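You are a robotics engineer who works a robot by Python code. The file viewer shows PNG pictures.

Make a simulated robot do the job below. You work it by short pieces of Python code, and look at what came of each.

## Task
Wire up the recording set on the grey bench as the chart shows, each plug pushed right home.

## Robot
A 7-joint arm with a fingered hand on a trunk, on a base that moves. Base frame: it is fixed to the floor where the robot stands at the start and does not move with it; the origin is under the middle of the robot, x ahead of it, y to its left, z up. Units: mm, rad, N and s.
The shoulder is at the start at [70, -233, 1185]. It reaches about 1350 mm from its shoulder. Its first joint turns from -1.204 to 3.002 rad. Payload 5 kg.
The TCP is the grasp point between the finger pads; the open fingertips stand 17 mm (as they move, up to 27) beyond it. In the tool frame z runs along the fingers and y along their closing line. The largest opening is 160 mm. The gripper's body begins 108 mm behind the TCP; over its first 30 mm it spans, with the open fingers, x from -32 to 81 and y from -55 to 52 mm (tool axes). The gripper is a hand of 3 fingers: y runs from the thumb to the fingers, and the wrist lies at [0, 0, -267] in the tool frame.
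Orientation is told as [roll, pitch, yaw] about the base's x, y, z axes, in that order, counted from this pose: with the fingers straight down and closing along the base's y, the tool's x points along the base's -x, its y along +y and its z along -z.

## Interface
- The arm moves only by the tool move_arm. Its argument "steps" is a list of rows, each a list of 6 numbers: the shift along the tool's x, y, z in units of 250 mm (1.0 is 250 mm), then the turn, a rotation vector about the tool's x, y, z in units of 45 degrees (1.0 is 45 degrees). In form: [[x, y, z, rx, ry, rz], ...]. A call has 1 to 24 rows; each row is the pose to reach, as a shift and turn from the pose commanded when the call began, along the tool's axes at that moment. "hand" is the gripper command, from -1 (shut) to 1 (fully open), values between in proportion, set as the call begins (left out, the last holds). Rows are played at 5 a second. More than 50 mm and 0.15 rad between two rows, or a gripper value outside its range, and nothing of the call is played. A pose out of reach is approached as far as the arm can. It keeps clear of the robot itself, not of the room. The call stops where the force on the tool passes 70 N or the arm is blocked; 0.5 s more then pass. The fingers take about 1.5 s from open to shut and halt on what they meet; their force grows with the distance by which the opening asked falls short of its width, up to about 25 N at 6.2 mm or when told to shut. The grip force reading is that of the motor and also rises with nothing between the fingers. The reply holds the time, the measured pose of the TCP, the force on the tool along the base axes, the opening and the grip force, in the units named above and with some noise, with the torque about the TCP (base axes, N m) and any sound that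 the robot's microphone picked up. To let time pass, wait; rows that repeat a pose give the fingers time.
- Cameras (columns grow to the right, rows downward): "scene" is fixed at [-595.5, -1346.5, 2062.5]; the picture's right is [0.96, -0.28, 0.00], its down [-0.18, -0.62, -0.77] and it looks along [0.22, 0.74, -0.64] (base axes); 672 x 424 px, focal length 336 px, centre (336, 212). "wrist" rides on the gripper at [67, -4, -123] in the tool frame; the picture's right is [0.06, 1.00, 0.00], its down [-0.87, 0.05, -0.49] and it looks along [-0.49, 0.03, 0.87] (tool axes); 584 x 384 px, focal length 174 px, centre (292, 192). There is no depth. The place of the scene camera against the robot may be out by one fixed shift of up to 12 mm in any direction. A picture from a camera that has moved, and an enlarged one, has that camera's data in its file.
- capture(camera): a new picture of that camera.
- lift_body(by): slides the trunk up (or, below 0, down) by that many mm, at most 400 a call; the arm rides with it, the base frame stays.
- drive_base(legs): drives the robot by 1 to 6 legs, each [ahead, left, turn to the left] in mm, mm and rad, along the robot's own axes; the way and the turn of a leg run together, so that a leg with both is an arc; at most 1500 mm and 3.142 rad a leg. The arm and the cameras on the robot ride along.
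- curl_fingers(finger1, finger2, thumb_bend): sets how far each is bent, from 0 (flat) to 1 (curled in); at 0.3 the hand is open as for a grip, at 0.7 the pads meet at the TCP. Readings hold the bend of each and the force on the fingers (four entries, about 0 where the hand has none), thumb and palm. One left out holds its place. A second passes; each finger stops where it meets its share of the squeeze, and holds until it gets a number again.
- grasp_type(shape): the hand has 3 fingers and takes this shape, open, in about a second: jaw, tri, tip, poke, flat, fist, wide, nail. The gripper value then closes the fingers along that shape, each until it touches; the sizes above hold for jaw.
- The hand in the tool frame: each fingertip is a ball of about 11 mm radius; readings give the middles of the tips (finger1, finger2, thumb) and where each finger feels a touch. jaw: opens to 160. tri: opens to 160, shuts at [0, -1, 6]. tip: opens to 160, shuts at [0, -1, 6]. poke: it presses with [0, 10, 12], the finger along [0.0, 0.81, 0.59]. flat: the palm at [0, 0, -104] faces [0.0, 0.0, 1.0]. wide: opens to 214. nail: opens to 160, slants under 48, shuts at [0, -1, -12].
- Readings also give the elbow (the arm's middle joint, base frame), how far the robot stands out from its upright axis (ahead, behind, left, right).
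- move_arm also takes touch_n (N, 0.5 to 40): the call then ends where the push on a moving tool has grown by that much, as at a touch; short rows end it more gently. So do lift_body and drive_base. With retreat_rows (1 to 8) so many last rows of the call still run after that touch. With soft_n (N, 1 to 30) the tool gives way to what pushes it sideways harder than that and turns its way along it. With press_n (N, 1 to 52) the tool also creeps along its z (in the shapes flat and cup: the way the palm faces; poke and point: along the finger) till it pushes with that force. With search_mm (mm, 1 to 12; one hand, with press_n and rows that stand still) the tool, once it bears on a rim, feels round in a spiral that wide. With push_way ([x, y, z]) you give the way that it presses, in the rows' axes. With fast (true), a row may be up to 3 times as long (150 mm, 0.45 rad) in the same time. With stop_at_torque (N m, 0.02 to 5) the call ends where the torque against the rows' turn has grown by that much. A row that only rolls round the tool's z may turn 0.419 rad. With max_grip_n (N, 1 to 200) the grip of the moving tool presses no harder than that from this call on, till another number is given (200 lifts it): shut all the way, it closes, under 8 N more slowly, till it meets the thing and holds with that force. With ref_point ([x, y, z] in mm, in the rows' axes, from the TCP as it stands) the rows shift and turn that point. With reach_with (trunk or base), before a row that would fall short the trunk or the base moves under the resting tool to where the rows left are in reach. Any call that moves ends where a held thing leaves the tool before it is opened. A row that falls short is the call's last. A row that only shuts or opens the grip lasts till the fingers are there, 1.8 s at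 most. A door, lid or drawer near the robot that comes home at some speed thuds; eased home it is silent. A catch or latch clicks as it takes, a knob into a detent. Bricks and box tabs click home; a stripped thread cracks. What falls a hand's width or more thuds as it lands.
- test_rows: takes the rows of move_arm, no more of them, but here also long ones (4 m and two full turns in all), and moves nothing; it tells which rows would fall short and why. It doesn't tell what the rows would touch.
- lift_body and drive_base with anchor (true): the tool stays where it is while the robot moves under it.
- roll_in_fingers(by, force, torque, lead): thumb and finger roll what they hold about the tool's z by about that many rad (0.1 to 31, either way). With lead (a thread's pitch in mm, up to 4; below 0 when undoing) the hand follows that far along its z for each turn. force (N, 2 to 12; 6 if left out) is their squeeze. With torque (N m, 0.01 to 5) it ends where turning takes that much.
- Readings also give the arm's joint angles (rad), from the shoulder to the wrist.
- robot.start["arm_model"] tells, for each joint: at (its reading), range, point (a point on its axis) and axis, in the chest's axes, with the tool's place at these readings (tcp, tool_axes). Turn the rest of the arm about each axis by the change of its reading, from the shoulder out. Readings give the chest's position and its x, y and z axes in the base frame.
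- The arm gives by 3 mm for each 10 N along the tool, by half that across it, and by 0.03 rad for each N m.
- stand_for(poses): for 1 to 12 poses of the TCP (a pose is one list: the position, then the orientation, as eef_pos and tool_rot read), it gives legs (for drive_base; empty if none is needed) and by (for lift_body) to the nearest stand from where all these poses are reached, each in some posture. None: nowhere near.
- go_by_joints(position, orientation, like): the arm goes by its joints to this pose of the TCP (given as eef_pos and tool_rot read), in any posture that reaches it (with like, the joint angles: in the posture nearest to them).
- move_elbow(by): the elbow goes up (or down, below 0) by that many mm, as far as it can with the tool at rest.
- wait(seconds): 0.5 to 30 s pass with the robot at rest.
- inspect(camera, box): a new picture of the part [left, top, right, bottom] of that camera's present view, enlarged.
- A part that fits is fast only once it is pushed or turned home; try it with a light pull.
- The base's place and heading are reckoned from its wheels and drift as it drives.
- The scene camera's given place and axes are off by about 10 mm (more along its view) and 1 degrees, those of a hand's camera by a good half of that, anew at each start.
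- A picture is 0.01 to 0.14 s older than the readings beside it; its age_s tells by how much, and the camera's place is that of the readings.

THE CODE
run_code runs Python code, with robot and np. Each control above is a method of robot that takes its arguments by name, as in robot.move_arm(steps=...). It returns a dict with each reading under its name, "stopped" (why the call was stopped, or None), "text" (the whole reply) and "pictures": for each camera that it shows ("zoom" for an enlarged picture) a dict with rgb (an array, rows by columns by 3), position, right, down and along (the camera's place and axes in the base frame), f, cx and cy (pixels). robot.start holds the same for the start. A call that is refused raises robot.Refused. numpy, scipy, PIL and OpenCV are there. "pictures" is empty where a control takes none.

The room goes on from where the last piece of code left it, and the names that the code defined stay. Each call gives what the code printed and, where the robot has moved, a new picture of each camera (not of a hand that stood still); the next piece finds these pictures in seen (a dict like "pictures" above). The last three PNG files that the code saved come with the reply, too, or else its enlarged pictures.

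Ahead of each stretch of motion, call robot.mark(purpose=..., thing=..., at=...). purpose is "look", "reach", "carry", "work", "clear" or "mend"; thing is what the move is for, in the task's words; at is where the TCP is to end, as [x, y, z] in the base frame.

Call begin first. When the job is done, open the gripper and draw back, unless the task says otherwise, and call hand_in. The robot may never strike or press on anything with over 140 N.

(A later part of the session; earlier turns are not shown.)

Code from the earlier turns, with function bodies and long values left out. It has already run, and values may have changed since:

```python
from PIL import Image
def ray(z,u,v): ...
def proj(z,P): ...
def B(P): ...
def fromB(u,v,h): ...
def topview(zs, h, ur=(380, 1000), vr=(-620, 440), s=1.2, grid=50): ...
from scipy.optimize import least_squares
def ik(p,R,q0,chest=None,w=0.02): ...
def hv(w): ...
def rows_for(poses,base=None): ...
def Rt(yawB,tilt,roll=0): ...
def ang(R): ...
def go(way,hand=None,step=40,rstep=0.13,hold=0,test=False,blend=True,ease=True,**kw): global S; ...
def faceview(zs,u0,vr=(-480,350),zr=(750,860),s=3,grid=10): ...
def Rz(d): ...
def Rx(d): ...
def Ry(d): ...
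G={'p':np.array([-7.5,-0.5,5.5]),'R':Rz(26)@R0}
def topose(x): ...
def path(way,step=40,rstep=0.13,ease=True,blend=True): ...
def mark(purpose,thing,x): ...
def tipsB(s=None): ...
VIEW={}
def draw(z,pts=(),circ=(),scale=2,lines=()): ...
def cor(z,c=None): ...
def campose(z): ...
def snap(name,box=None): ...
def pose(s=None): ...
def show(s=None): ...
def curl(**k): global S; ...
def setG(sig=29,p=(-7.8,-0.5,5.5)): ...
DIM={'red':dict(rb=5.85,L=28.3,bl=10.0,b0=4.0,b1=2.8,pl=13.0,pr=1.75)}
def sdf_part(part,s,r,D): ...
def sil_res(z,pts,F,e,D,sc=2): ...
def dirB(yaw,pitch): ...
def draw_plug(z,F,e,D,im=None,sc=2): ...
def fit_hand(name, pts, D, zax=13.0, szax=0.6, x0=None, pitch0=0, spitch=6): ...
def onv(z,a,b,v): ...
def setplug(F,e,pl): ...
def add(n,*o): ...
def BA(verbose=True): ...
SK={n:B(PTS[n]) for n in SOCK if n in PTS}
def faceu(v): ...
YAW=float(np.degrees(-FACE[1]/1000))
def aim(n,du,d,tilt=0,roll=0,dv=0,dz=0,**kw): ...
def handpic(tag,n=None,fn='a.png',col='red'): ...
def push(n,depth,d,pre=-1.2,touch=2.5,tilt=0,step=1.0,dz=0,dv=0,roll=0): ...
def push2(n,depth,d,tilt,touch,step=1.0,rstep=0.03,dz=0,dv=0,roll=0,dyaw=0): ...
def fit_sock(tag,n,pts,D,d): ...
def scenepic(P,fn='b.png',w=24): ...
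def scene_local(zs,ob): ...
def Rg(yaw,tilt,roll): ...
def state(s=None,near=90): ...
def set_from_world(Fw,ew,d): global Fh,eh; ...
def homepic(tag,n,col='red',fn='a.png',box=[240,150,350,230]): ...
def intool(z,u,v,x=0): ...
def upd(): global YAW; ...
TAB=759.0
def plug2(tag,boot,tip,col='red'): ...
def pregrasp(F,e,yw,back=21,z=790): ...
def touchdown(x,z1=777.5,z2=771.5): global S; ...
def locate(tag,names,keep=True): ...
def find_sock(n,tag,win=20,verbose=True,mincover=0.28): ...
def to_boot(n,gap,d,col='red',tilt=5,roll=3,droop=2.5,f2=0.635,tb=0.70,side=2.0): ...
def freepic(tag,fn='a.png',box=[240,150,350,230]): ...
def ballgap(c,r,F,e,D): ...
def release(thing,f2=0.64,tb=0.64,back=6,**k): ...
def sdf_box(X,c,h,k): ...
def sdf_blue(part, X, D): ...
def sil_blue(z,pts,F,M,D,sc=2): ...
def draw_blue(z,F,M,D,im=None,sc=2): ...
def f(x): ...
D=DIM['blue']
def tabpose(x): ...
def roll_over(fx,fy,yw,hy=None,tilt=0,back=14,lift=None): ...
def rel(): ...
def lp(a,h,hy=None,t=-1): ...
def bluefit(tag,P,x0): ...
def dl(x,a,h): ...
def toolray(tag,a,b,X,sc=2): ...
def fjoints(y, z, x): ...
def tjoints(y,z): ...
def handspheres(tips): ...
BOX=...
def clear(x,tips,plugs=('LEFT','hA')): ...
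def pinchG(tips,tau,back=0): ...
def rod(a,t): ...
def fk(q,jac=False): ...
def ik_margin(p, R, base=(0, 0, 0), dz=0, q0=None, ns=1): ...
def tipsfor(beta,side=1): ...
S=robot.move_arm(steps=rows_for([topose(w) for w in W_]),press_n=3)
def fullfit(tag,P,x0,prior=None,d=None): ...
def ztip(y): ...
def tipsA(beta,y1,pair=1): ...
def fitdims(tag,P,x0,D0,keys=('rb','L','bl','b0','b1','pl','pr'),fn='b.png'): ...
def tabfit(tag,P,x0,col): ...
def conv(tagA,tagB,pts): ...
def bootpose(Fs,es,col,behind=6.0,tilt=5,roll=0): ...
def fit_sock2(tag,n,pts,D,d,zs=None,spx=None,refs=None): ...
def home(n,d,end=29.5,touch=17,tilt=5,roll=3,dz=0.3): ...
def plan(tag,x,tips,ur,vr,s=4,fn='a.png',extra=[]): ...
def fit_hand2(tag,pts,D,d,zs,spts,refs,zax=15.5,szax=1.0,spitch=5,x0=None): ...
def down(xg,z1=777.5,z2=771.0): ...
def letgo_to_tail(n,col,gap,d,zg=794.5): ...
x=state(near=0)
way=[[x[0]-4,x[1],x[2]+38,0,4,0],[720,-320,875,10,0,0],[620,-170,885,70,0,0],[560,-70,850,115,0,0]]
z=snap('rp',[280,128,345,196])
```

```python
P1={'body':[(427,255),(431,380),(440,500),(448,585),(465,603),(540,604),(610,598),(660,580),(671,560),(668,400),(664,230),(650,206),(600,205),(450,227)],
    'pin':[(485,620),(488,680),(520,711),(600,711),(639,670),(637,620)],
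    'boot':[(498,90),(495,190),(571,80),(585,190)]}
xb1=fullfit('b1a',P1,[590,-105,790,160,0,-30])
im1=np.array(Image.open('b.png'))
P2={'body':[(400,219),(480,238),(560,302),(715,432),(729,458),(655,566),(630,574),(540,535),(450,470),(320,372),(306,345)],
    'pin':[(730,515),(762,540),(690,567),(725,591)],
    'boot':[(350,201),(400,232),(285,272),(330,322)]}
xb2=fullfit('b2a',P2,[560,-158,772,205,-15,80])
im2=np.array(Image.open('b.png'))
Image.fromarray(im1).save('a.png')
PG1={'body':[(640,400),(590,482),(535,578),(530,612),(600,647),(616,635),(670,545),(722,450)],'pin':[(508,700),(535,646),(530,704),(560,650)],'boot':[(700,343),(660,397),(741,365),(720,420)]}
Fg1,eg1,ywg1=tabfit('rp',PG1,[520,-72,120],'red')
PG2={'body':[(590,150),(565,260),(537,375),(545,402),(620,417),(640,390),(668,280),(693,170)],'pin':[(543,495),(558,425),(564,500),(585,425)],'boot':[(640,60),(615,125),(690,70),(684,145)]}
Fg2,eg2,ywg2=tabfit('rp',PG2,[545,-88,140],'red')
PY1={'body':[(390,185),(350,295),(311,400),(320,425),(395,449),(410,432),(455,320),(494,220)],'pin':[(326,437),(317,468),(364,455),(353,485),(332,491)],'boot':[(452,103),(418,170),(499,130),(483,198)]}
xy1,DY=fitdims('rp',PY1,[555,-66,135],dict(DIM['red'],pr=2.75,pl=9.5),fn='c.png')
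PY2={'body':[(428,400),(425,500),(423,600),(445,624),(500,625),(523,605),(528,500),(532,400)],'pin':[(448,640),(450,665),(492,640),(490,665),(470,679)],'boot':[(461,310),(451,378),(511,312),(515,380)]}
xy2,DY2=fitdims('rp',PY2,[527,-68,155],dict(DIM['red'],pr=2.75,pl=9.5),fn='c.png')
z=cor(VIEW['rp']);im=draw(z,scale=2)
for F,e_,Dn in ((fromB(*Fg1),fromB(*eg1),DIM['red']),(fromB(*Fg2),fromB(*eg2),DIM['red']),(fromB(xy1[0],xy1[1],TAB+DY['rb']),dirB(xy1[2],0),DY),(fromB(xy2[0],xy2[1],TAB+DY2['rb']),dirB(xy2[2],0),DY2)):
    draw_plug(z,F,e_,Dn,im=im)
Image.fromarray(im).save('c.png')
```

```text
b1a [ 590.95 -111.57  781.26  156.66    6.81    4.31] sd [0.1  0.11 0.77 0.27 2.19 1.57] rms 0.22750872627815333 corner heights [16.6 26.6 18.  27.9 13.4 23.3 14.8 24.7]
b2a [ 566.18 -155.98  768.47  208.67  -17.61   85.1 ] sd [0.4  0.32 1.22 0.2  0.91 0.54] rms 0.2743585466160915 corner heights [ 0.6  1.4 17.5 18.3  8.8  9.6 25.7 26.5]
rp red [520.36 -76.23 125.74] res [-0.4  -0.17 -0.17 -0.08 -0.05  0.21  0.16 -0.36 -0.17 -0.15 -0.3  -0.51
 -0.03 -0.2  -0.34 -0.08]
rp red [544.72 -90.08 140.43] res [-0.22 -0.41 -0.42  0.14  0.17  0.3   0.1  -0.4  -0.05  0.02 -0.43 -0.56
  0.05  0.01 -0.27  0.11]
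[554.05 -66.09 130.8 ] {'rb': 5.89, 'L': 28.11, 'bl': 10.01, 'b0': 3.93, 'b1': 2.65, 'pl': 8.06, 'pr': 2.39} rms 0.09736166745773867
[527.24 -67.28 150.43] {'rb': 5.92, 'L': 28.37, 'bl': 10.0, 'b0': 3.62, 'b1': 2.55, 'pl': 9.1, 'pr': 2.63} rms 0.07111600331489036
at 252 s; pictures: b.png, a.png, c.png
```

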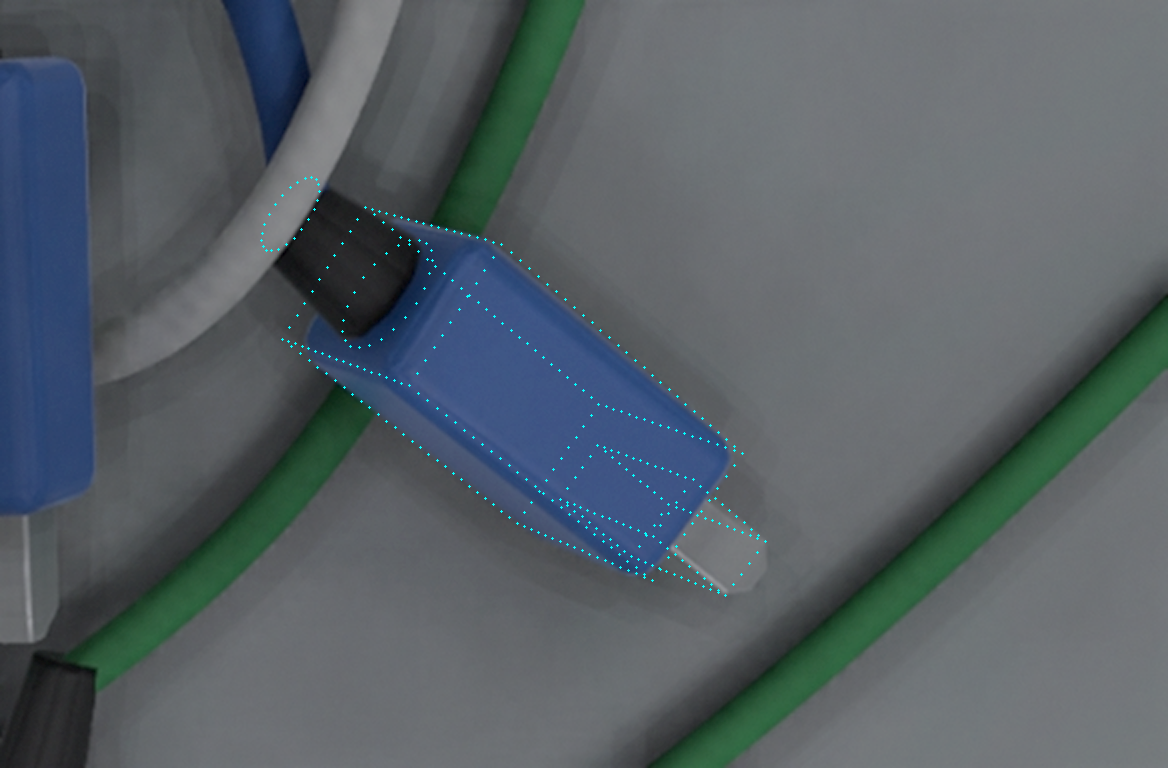

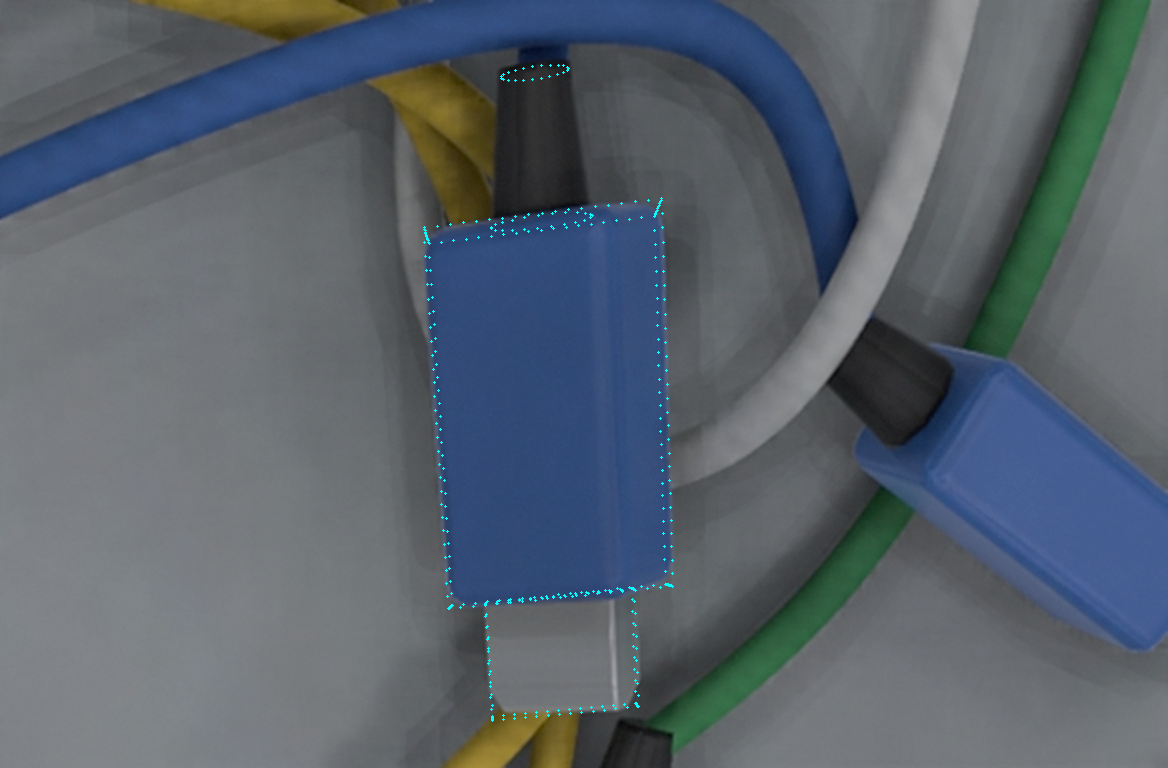

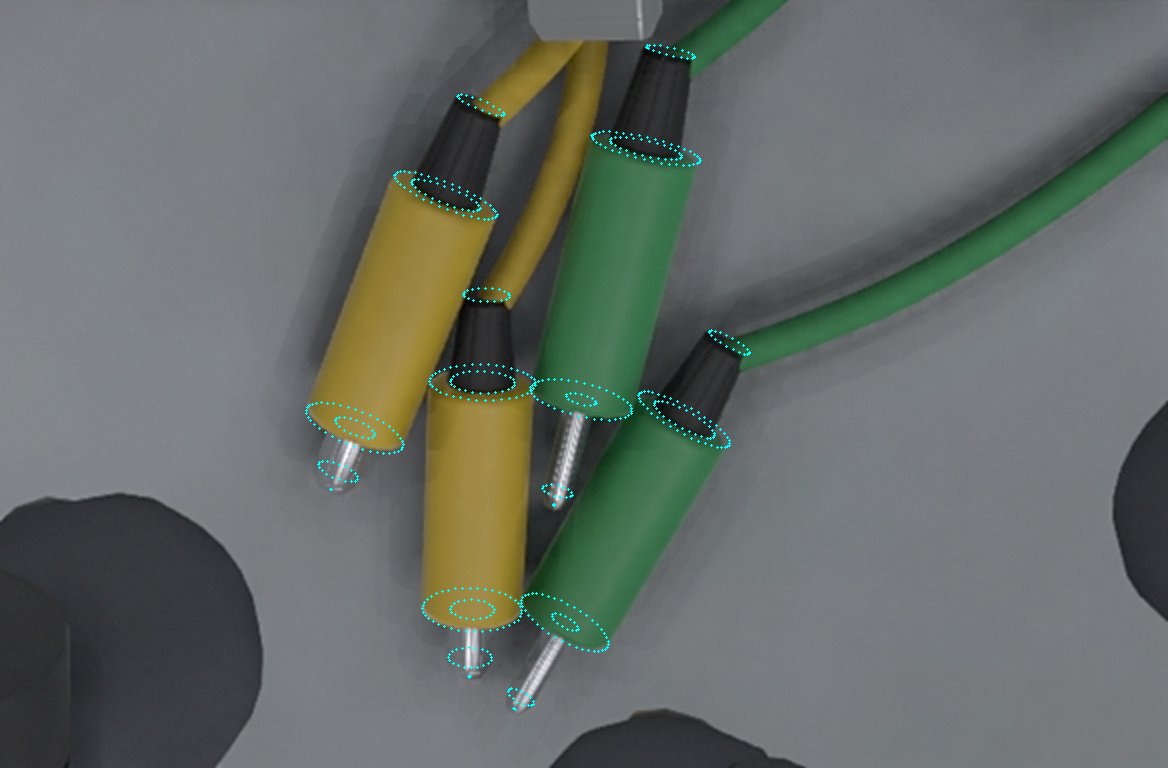

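```python
for r in (-40,40):
    xb=fullfit('b1a',P1,[590,-112,772,157,5,r]);Image.open('b.png').save('a.png' if r<0 else 'c.png')
    if r<0: xbA=xb
    else: xbB=xb
zs=scenepic([590,-115,770],'b.png',w=14)
```

```text
b1a [ 590.93 -111.81  780.91  157.      5.2   -37.91] sd [0.11 0.06 0.76 0.15 0.95 1.29] rms 0.3300358759715132 corner heights [23.4 31.3 12.5 20.4 21.  28.8 10.1 17.9]
b1a [ 590.85 -111.7   779.54  157.      3.53   46.67] sd [0.1  0.06 0.64 0.18 0.89 1.3 ] rms 0.28028464857840163 corner heights [10.7 17.5 23.6 30.4  9.  15.8 21.9 28.8]
at 252 s; pictures: a.png, c.png, b.png
```

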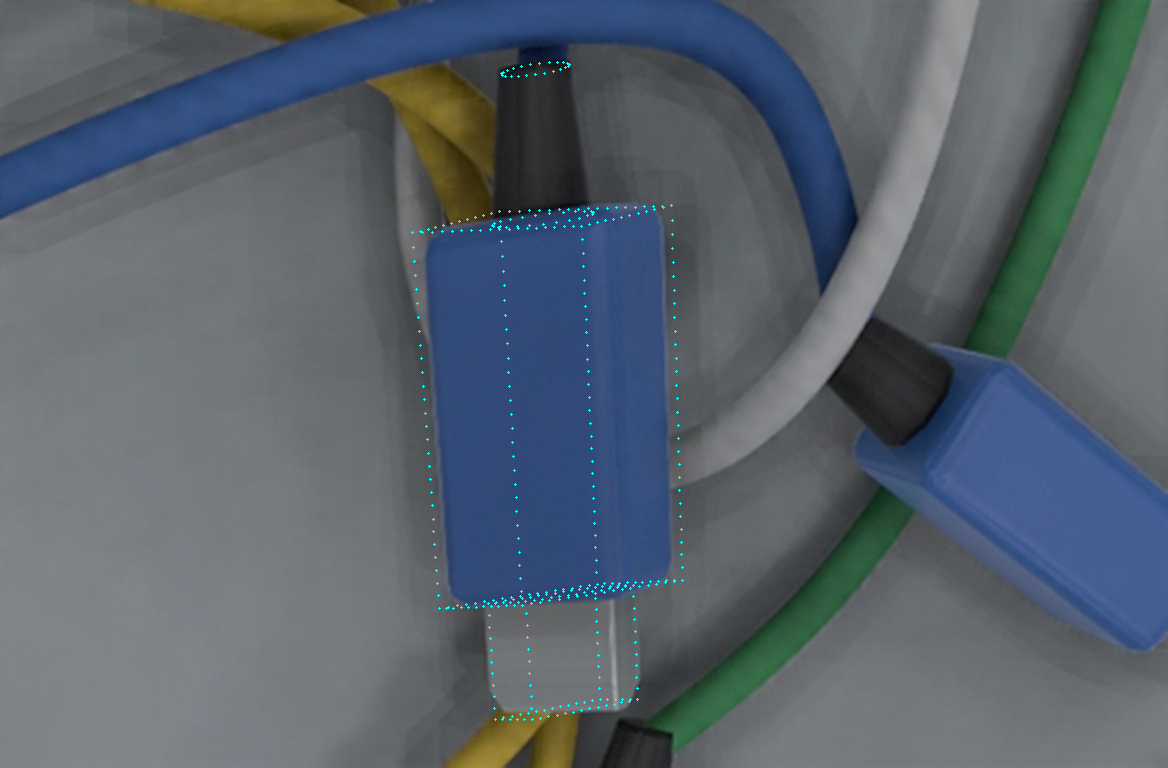

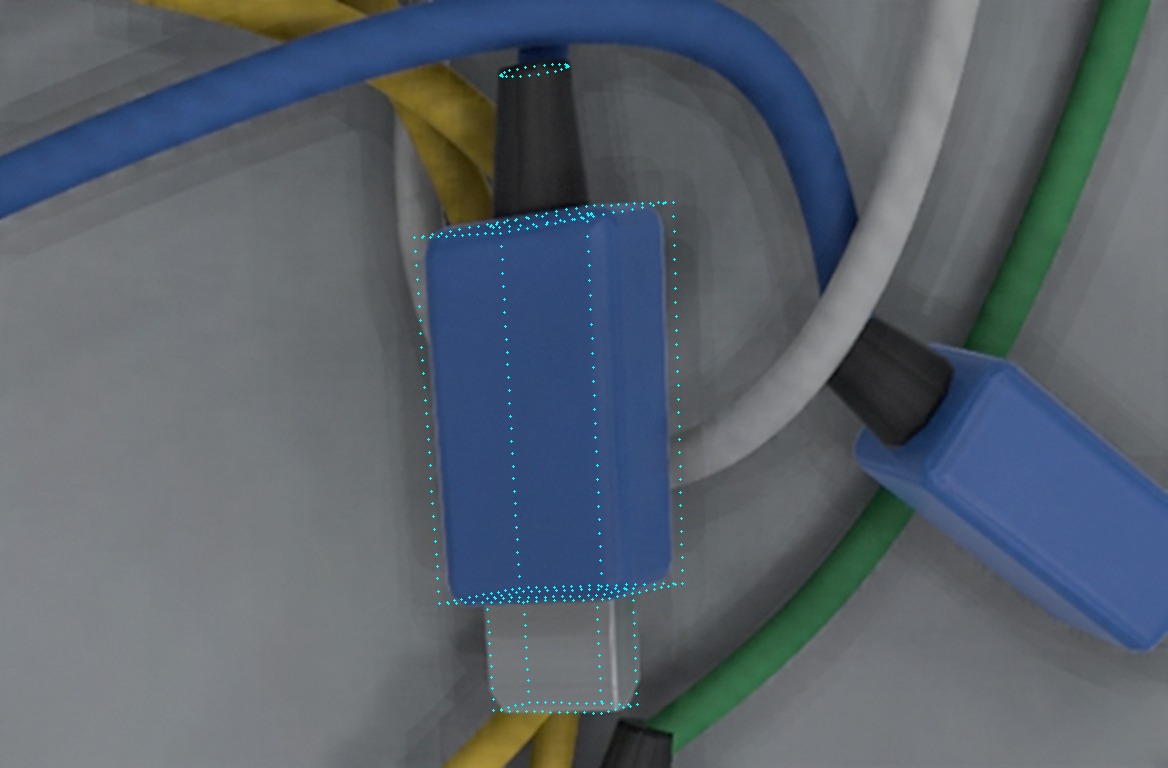

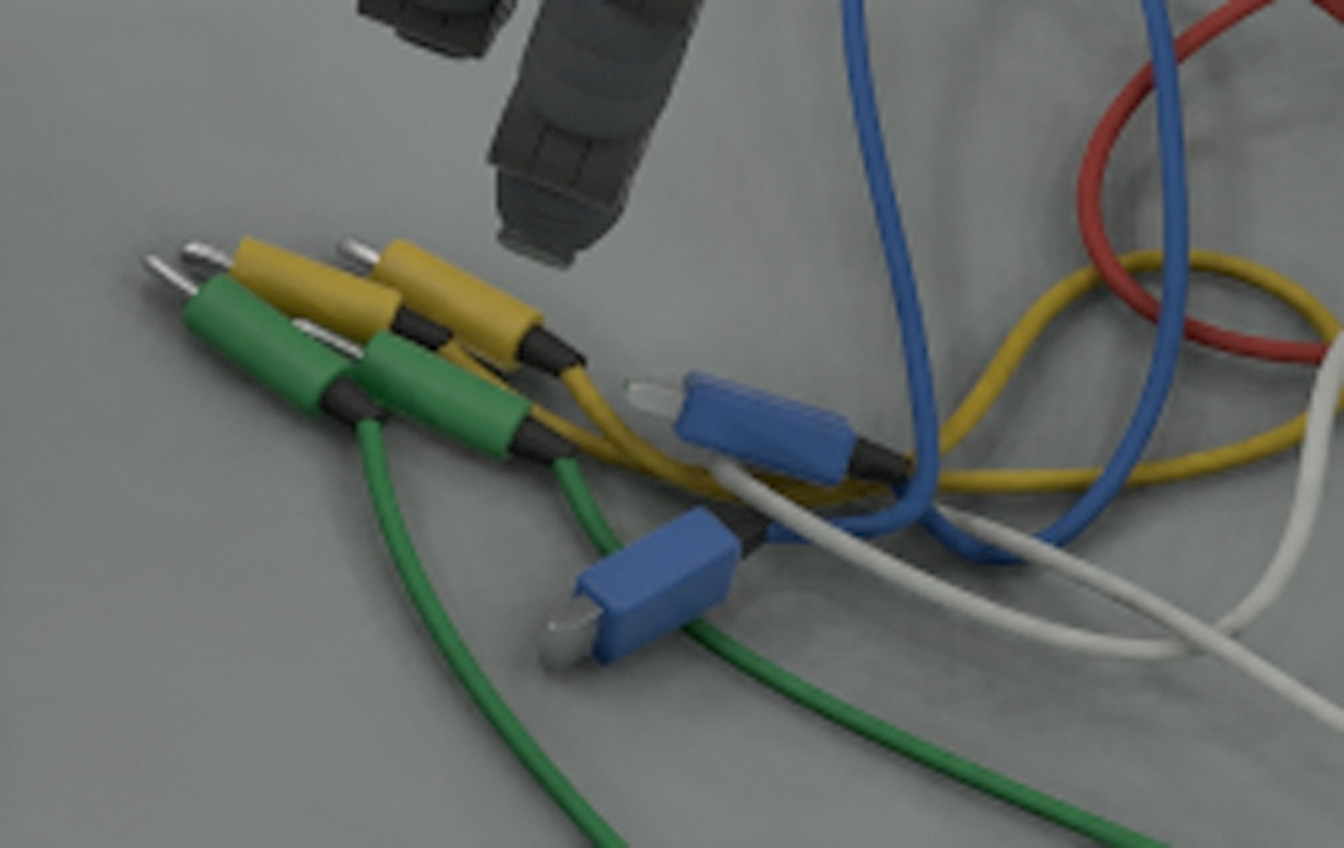

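```python
print(BOX)
zsc=zs
# local offset of scene view from plugs on the bench
refs=[(fromB(*Fg1)+fromB(*eg1)*12,(150,262)),(fromB(*Fg2)+fromB(*eg2)*12,(300,325)),(fromB(*Fg1)-fromB(*eg1)*38.4,(374,414)),(fromB(*Fg2)-fromB(*eg2)*38.4,(566,452)),
      (fromB(xy1[0],xy1[1],TAB+5.9)-dirB(xy1[2],0)*38.4,(579,363)),(fromB(xy1[0],xy1[1],TAB+5.9)+dirB(xy1[2],0)*7,(347,248))]
o=np.array([np.array(q)/2-proj(zsc,P) for P,q in refs]);print(o.round(1))
zsc2=dict(zsc,cx=zsc['cx']+o[:,0].mean(),cy=zsc['cy']+o[:,1].mean(),position=np.array(zsc['position']))
unb=lambda x:(fromB(*x[:3]),Rg(x[3],x[4],0)@Rx(x[5]))
im=draw_blue(zsc2,*unb(xbB),D);im=draw_blue(zsc2,*unb(xb2),D,im=im);Image.fromarray(im).save('a.png')
```

```text
{'LEFTbox': (792.9, 255, 345), 'CAMbox': (794.1, 118, 209), 'hub': (795.5, -195, 75), 'POWbox': (797.4, -295, -205), 'MICbox': (798, -389, -298), 'RIGHTbox': (799, -482, -391)}
[[ -0.2 -12.9]
 [ -0.5 -14.2]
 [ -3.8 -20.1]
 [ -5.8 -17.7]
 [  2.4 -23.3]
 [ -1.1 -11. ]]
at 252 s; pictures: a.png
```

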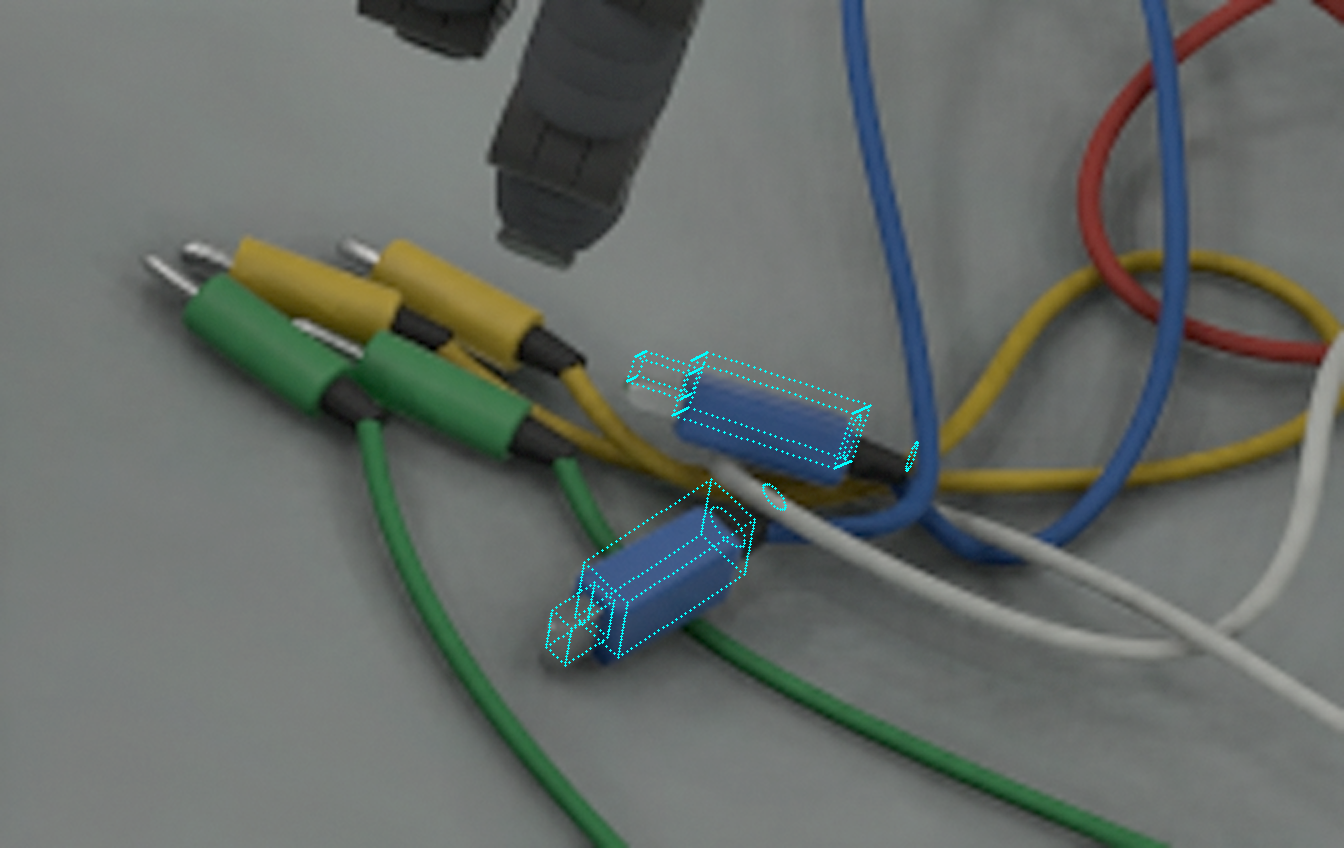

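```python
zsc2=dict(zsc,cx=zsc['cx']-0.7,cy=zsc['cy']-14.0,position=np.array(zsc['position']))
S1={'body':[(692,373),(760,390),(840,412),(856,432),(836,484),(760,465),(682,438),(677,425)],'pin':[(626,385),(660,417),(660,382)],'boot':[(870,442),(900,454),(860,476),(890,483)]}
S2={'body':[(700,507),(640,540),(578,578),(606,663),(670,628),(728,592),(741,550)],'pin':[(545,630),(575,602)],'boot':[(765,542),(745,558)]}
def fit2(tag,P,zs_,Sp,x0,d=None,ws=0.4):
    zA=cor(VIEW[tag])
    if d is not None:zA['position']=zA['position']+fromB(*d)
    s=least_squares(lambda x:np.r_[sil_blue(zA,P,*unb(x),D)/0.2,sil_blue(zs_,Sp,*unb(x),D)/ws],x0,jac='3-point',x_scale=[1,1,1,2,2,2])
    F,M=unb(s.x);cs=np.array([B(F+M@np.array([a,b,c_]))[2]-TAB for a in (0,-D['L']) for b in (-D['w']/2,D['w']/2) for c_ in (-D['t']/2,D['t']/2)])
    print(s.x,'sd',np.sqrt(np.diag(np.linalg.inv(s.jac.T@s.jac))),'rms',np.sqrt(np.mean(s.fun**2)),cs.round(1));return s.x
xB1=fit2('b1a',P1,zsc2,S1,xbB);xB2=fit2('b2a',P2,zsc2,S2,xb2)
im=draw_blue(zsc2,*unb(xB1),D);im=draw_blue(zsc2,*unb(xB2),D,im=im);Image.fromarray(im).save('a.png')
Image.fromarray(draw_blue(cor(VIEW['b1a']),*unb(xB2),D,im=draw_blue(cor(VIEW['b1a']),*unb(xB1),D))).save('b.png')
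def trace(zw,pw,zs_,ps):
    ps=np.array(ps,float);t=np.linspace(0,len(ps)-1,400);Q=np.array([np.interp(t,range(len(ps)),ps[:,j]) for j in (0,1)]).T
    out=[]
    for a,b in pw:
        o,dd=ray(zw,a/2,b/2);hs=np.linspace(0,60,121);X=[o+dd*(TAB+h-o[2])/dd[2] for h in hs]
        e=[np.linalg.norm(Q-proj(zs_,x)*2,axis=1).min() for x in X];i=int(np.argmin(e));out.append(X[i])
    return np.array(out)
F1,M1=unb(xB1);M0=Rg(xB1[3],0,0)
wc=trace(cor(VIEW['g0z']),[(570,287),(600,270),(630,238),(655,200),(680,140),(698,40)],zsc2,[(712,462),(750,492),(800,525),(850,555),(900,585),(980,622),(1060,643),(1150,650)])
bc=trace(cor(VIEW['g0z']),[(636,200),(625,155),(600,110),(560,93),(500,95),(430,112),(330,155),(200,215)],zsc2,[(770,535),(830,527),(890,523),(920,505),(932,470),(925,400),(900,290),(870,150),(850,0)])
for nm,C in (('white',wc),('blue',bc)):
    print(nm);print(((C-F1)@M0+[0,0,F1[2]-TAB]).round(1))
F2,M2=unb(xB2)
print('blue2 boot',[(M0.T@(F2+M2@np.array(q)-F1)+[0,0,F1[2]-TAB]).round(1) for q in ([-37,0,0],[-27,0,0],[-27,8.9,0])])
```

```text
[ 590.44 -111.87  776.05  157.16    1.99   46.05] sd [0.07 0.07 0.21 0.19 0.52 1.04] rms 1.5544376763965653 [ 7.2 14.1 20.  26.9  6.2 13.2 19.  26. ]
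[ 565.43 -156.53  766.59  208.49  -16.58   84.68] sd [0.12 0.11 0.3  0.22 0.66 0.61] rms 1.3529151945629954 [-1.4 -0.5 15.6 16.5  6.4  7.2 23.3 24.2]
white
[[ -8.3  10.7  14. ]
 [-11.   16.   17. ]
 [-15.9  21.3  18.5]
 [-21.7  25.5  19.5]
 [-30.6  29.7  19.5]
 [-45.   32.7  17.5]]
blue
[[-21.9  22.8  16. ]
 [-29.3  20.4  18. ]
 [-35.8  12.7  37. ]
 [-39.5   8.2  24.5]
 [-40.8  -1.2  16.5]
 [-39.8 -13.6  13. ]
 [-35.1 -32.4  14.5]
 [-28.1 -57.8  16. ]]
blue2 boot [array([-16.4,  23.2,  18.1]), array([-10.5,  30.7,  15.3]), array([-9.5, 33.2, 23.8])]
at 252 s; pictures: a.png, b.png
```

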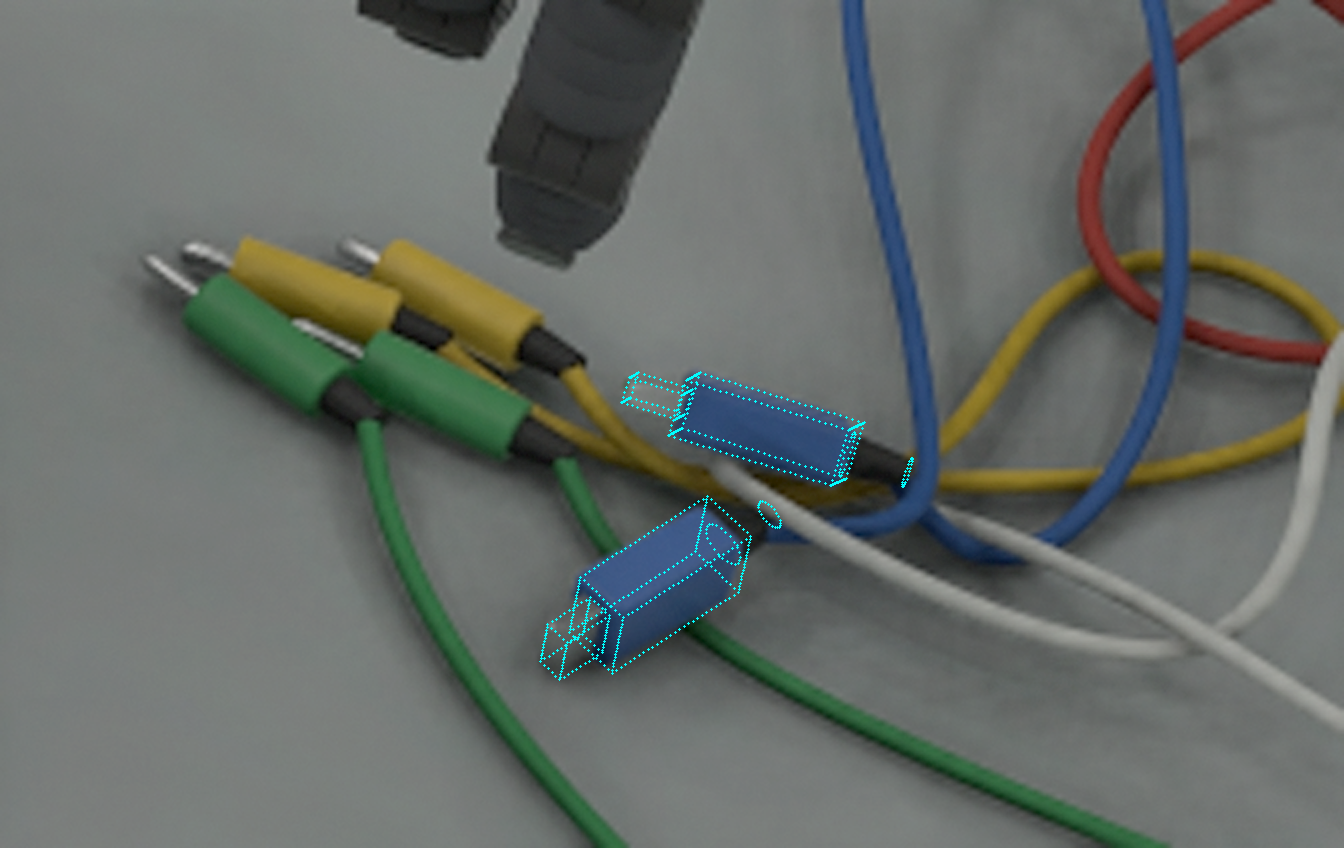

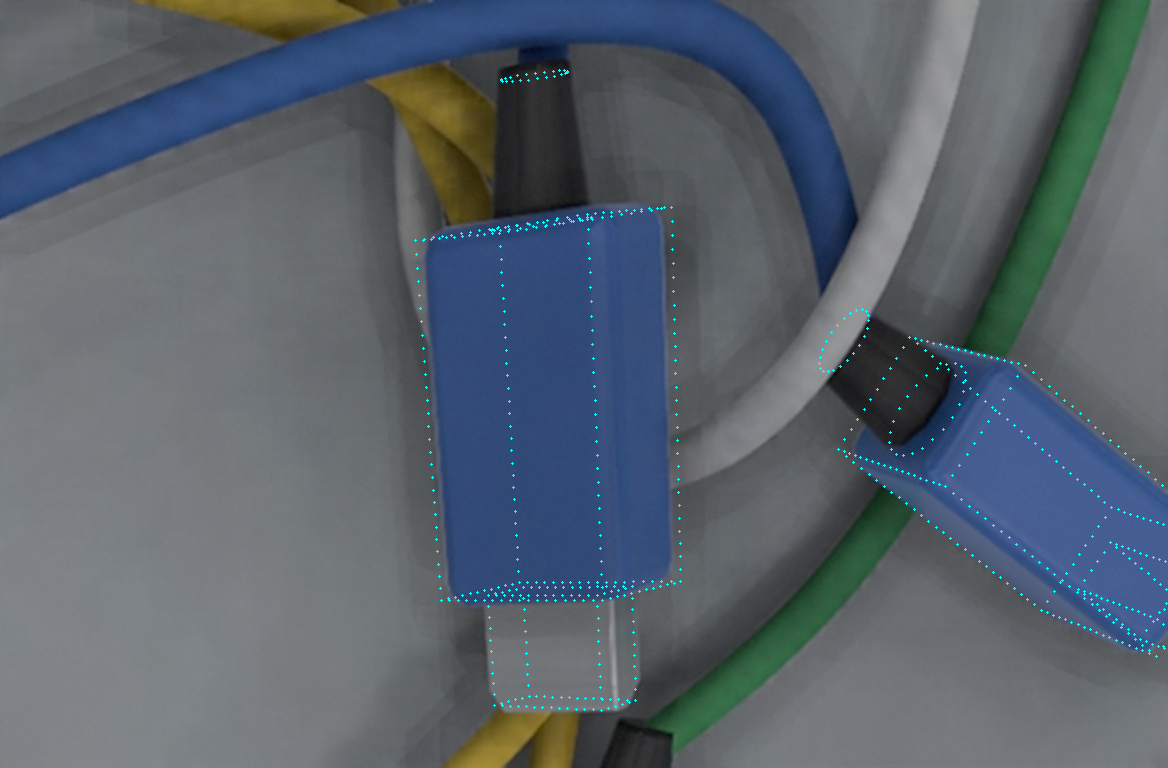

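```python
print({k:S[k] for k in S if k not in('pictures','text')})
setG(23,(-7.5,-0.5,5.7))
F1,M1=unb(xB1);M0=Rg(xB1[3],0,0)
def blue_grasp(F1,yaw,e,th,f2,tilt):
    # th,f2: ball centres (l,h) in the plug's level frame
    M0=Rg(yaw,0,0);c=(np.array(th)+np.array(f2))/2;r=np.degrees(np.arctan2(f2[1]-th[1],f2[0]-th[0]))
    q=B(np.r_[F1[:2],TAB]+M0@np.array([e,c[0],c[1]]));return [q[0],q[1],q[2],yaw,tilt,r]
tipsP=[[15,45,6.6],[-15,17,6.1],[0,-18,5.2]]
for tilt in (0,10,15,20,25):
    xg=blue_grasp(F1,xB1[3],-20.5,(-21.2,14.6),(16.8,28.0),tilt)
    print(tilt,np.round(xg,1),clear(xg,tipsP),ik_margin(*topose(xg))[:3],ik_margin(*topose(xg))[4])
    k=SK['hCAM'];rr=xg[5]-46
    xi=[k[0]-20.5,k[1]+0,k[2]+4,YAW,tilt,rr]
    print('   ins',clear(xi,tipsP),ik_margin(*topose(xi))[:3],ik_margin(*topose(xi))[4])
```

```text
{'stopped': None, 't': 252.3, 'eef_pos': [511.5, -248.7, 855.0], 'tool_rot': [-0.004, -0.002, 2.265], 'wrist_force': [0.6, 0.0, 0.0], 'ft_torque': [-0.02, 0.0, 0.0], 'width': 69.1, 'gripper_force': 0.0, 'shape': 'fingers', 'bend': [0.45, 0.65, 0.65], 'finger forces': [0.0, 0.0, 0.0, 0.0, 0.0, 0.1], 'fingertips': [[15.0, 61.1, 6.6], [-14.6, 21.3, 6.3], [-0.1, -22.4, 5.2]], 'joint angles': [2.056, 0.866, -2.114, 2.436, -1.236, 0.073, -0.764], 'elbow': [424.1, -639.6, 1354.7], "joints allow a turn about the tool's z of": [3.665, -2.094], 'trunk travel left (down, up)': [-581.0, 359.0], 'robot x, y, heading': [0.0, -1.7, -0.001], 'stands out': [580.0, 280.0, 280.0, 740.0], 'chest position': [4.7, -6.2, 1191.8], 'chest axes': [[1.0, 0.0001, -0.0034], [0.0, 1.0, 0.0045], [0.0034, -0.0045, 1.0]]}
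0 [ 610.2 -117.8  780.3  157.2    0.    19.4] {'table': (3.4, 'th0'), 'box': (82.7, 'cam'), 'LEFT': (337.8, 'palm'), 'hA': (90.3, 'cam'), 'chart': (84.0, 'cam')} (np.float64(0.2076197101179087), 5, np.float64(8.460533170962662e-05)) [ 648.13 -359.97 1366.81]
   ins {'table': (19.6, 'f10'), 'box': (1.8, 'th0'), 'LEFT': (167.5, 'f22'), 'hA': (15.8, 'th0'), 'chart': (4.1, 'th0')} (np.float64(0.16501344771657855), 3, np.float64(0.0002010141571488819)) [ 656.97 -126.88 1394.23]
10 [ 610.2 -117.8  780.3  157.2   10.    19.4] {'table': (3.4, 'th0'), 'box': (59.9, 'cam'), 'LEFT': (341.8, 'palm'), 'hA': (82.4, 'cam'), 'chart': (61.9, 'cam')} (np.float64(0.2200049449661885), 5, np.float64(7.746872874787762e-05)) [ 643.92 -390.28 1348.57]
   ins {'table': (13.6, 'f10'), 'box': (6.4, 'th1'), 'LEFT': (168.1, 'f22'), 'hA': (15.8, 'th0'), 'chart': (8.5, 'th1')} (np.float64(0.17422490617059028), 3, np.float64(0.00015738767473345164)) [ 653.3  -127.3  1403.23]
15 [ 610.2 -117.8  780.3  157.2   15.    19.4] {'table': (3.4, 'th0'), 'box': (48.9, 'cam'), 'LEFT': (344.2, 'th2'), 'hA': (79.9, 'cam'), 'chart': (51.4, 'cam')} (np.float64(0.22363786993047086), 5, np.float64(7.838767751202323e-05)) [ 642.7  -401.11 1339.16]
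   ins {'table': (10.7, 'f10'), 'box': (8.7, 'th1'), 'LEFT': (168.7, 'f22'), 'hA': (15.7, 'th0'), 'chart': (10.6, 'th1')} (np.float64(0.17244142808649032), 3, np.float64(0.00015632522347301678)) [ 651.59 -123.84 1406.02]
20 [ 610.2 -117.8  780.3  157.2   20.    19.4] {'table': (3.4, 'th0'), 'box': (38.4, 'cam'), 'LEFT': (345.0, 'th1'), 'hA': (78.4, 'cam'), 'chart': (41.4, 'cam')} (np.float64(0.22570301915682967), 5, np.float64(8.165683328766324e-05)) [ 642.14 -409.45 1329.65]
   ins {'table': (7.9, 'f10'), 'box': (9.1, 'th0'), 'LEFT': (169.7, 'f22'), 'hA': (15.7, 'th0'), 'chart': (12.6, 'th1')} (np.float64(0.16635166391960032), 3, np.float64(0.00016818979836548306)) [ 649.95 -117.78 1407.62]
25 [ 610.2 -117.8  780.3  157.2   25.    19.4] {'table': (3.4, 'th0'), 'box': (29.0, 'cam'), 'LEFT': (345.8, 'th1'), 'hA': (78.2, 'cam'), 'chart': (31.9, 'cam')} (np.float64(0.22619560360486668), 5, np.float64(8.755182438820981e-05)) [ 642.25 -415.53 1320.05]
   ins {'table': (5.1, 'f10'), 'box': (9.2, 'th0'), 'LEFT': (171.1, 'f22'), 'hA': (15.7, 'th0'), 'chart': (14.5, 'th1')} (np.float64(0.15574024577274237), 3, np.float64(0.00019674328954831844)) [ 648.29 -108.93 1407.94]
at 252 s; pictures: none, as the robot has not moved
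```

```python
xg=blue_grasp(F1,xB1[3],-19.5,(-24.0,14.6),(19.6,30.0),10);xg[5]=19.5
upG=B(Rg(*xg[3:])@[0,0,1.])
xh=list(np.r_[np.array(xg[:3])+upG*22,xg[3:]])
mark('reach','blue plug',xg)
curl(finger2=0.625,thumb_bend=0.655)
go([list(np.r_[np.array(xg[:3])+upG*55,xg[3]-8,8,16]),xh],step=25,hold=2)
z=cor(snap('b1h',[240,130,350,220]))
im=draw_blue(z,F1,M1,D);Image.fromarray(im).save('a.png')
print(((np.array([fromB(*t) for t in tipsB()])-np.r_[F1[:2],TAB])@M0).round(1))
```

```text
t 253.2 | state [557.85 -70.34 847.96 124.88  -0.05   0.04] | F [-0.16 -0.16  0.2 ] T [0.02 0.02 0.02] | ff [0.1, 0.0, 0.0, 0.1, 0.0, 0.0] tips [[15.0, 61.1, 6.6], [-15.2, 27.6, 6.0], [-0.1, -22.4, 5.2]] bend [0.45, 0.62, 0.65]
   > mean force: [0.04, -0.17, 0.01]
t 255.1 | state [ 617.28 -114.38  803.26  157.15   10.11   19.3 ] | F [-1.04  0.6   0.1 ] T [ 0.01  0.01 -0.01] | ff [0.0, 0.1, 0.0, 0.0, 0.0, 0.0] tips [[15.0, 61.1, 6.6], [-15.2, 27.6, 6.0], [-0.1, -22.4, 5.2]] bend [0.45, 0.62, 0.65]
   > mean force: [-0.56, 0.05, -0.32]
[[-69.6  40.   51.8]
 [-29.5  19.5  52.9]
 [-24.1 -30.1  37.4]]
at 255 s; pictures: scene, wrist, a.png
```

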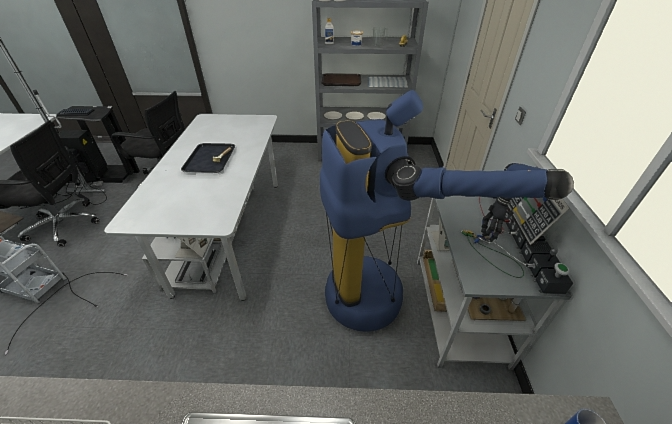

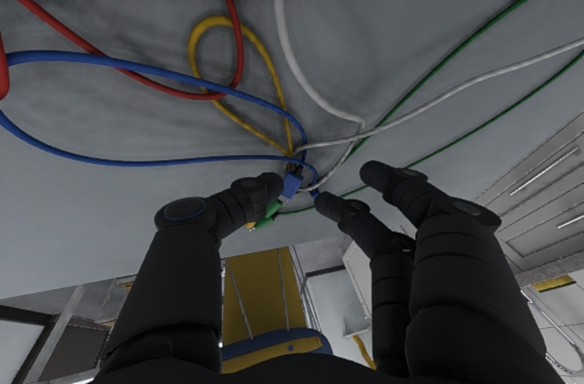

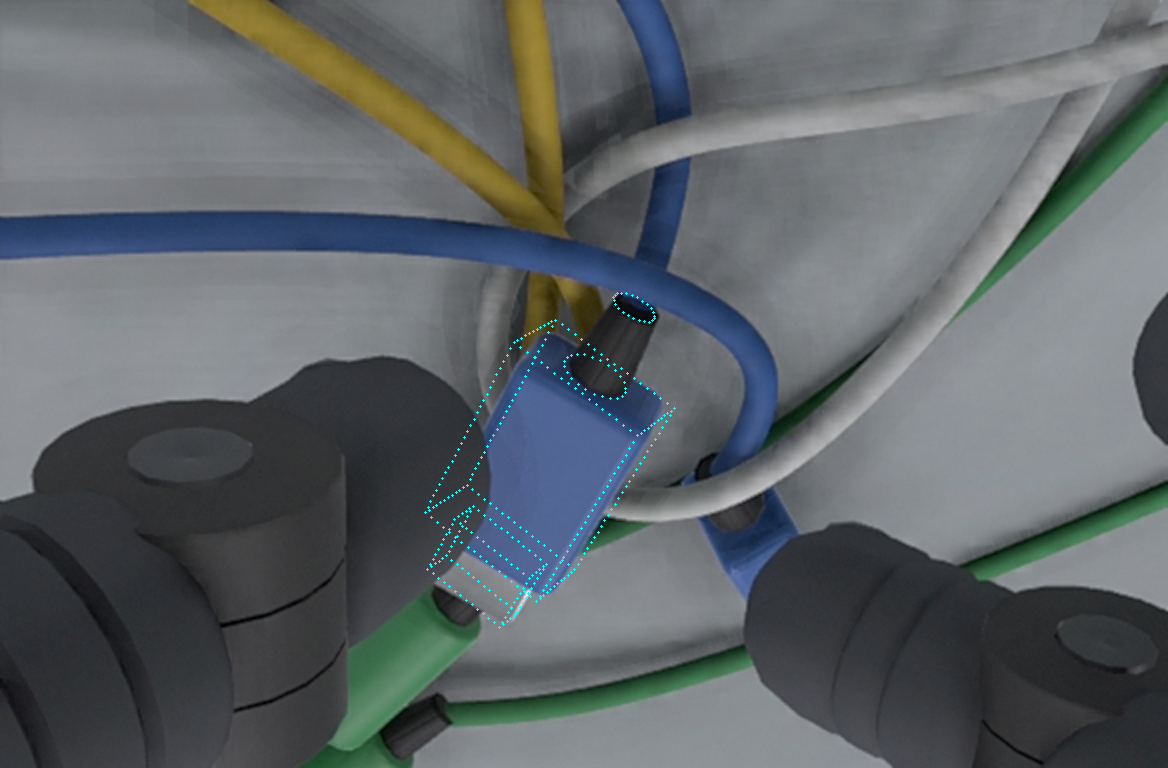

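```python
def relB(F,yaw): return ((np.array([fromB(*t) for t in tipsB()])-np.r_[F[:2],TAB])@Rg(yaw,0,0)).round(1)
def thumb_at(F,yaw,q,tilt,roll,i=2):
    # pose of G that puts fingertip i at q=(e,l,h) in the plug's level frame
    P=np.r_[F[:2],TAB]+Rg(yaw,0,0)@np.array(q,float);R=Rg(yaw,tilt,roll)@G['R']
    g=B(P+R@(G['p']-np.array(S['fingertips'][i])));return [g[0],g[1],g[2],yaw,tilt,roll]
xa=thumb_at(F1,xB1[3],(-19.5,-24.2,19.5),10,21.5);xb_=thumb_at(F1,xB1[3],(-18.7,-22.6,13.2),10,21.5)
go([xa],step=9,ease=False)
go([xb_],step=1.0,ease=False,touch_n=1.5)
print(relB(F1,xB1[3]))
z=cor(snap('b1d',[240,140,350,220]));Image.fromarray(draw_blue(z,F1,M1,D)).save('a.png')
zs=scenepic([600,-120,775],'b.png',w=14)
```

```text
t 256.0 | state [ 609.59 -115.97  784.23  157.07   10.1    21.39] | F [ 0.    0.32 -0.8 ] T [-0.02 -0.04  0.02] | ff [0.0, 0.0, 0.1, 0.0, 0.0, 0.1] tips [[15.0, 61.1, 6.6], [-15.2, 27.6, 6.0], [-0.1, -22.4, 5.2]] bend [0.45, 0.62, 0.65]
t 257.8 | state [ 612.34 -117.74  782.27  157.55    9.93   21.78] | F [0.  0.  1.1] T [ 0.03 -0.   -0.01] | ff [0.0, 0.0, 0.0, 0.0, 0.6, 0.1] tips [[15.0, 61.1, 6.6], [-15.2, 27.6, 6.0], [-0.1, -22.4, 5.2]] bend [0.45, 0.62, 0.65]
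   > touch: [-, -, [7.0, -23.3, 19.0]]
   > stopped in row 6: the force on the tool changed by as much as was asked; the commanded pose now lies on the row's line, as far along as the tool got
[[-66.7  44.3  33.1]
 [-26.4  24.1  33.1]
 [-20.7 -24.8  15.5]]
at 258 s; pictures: scene, wrist, a.png, b.png
```

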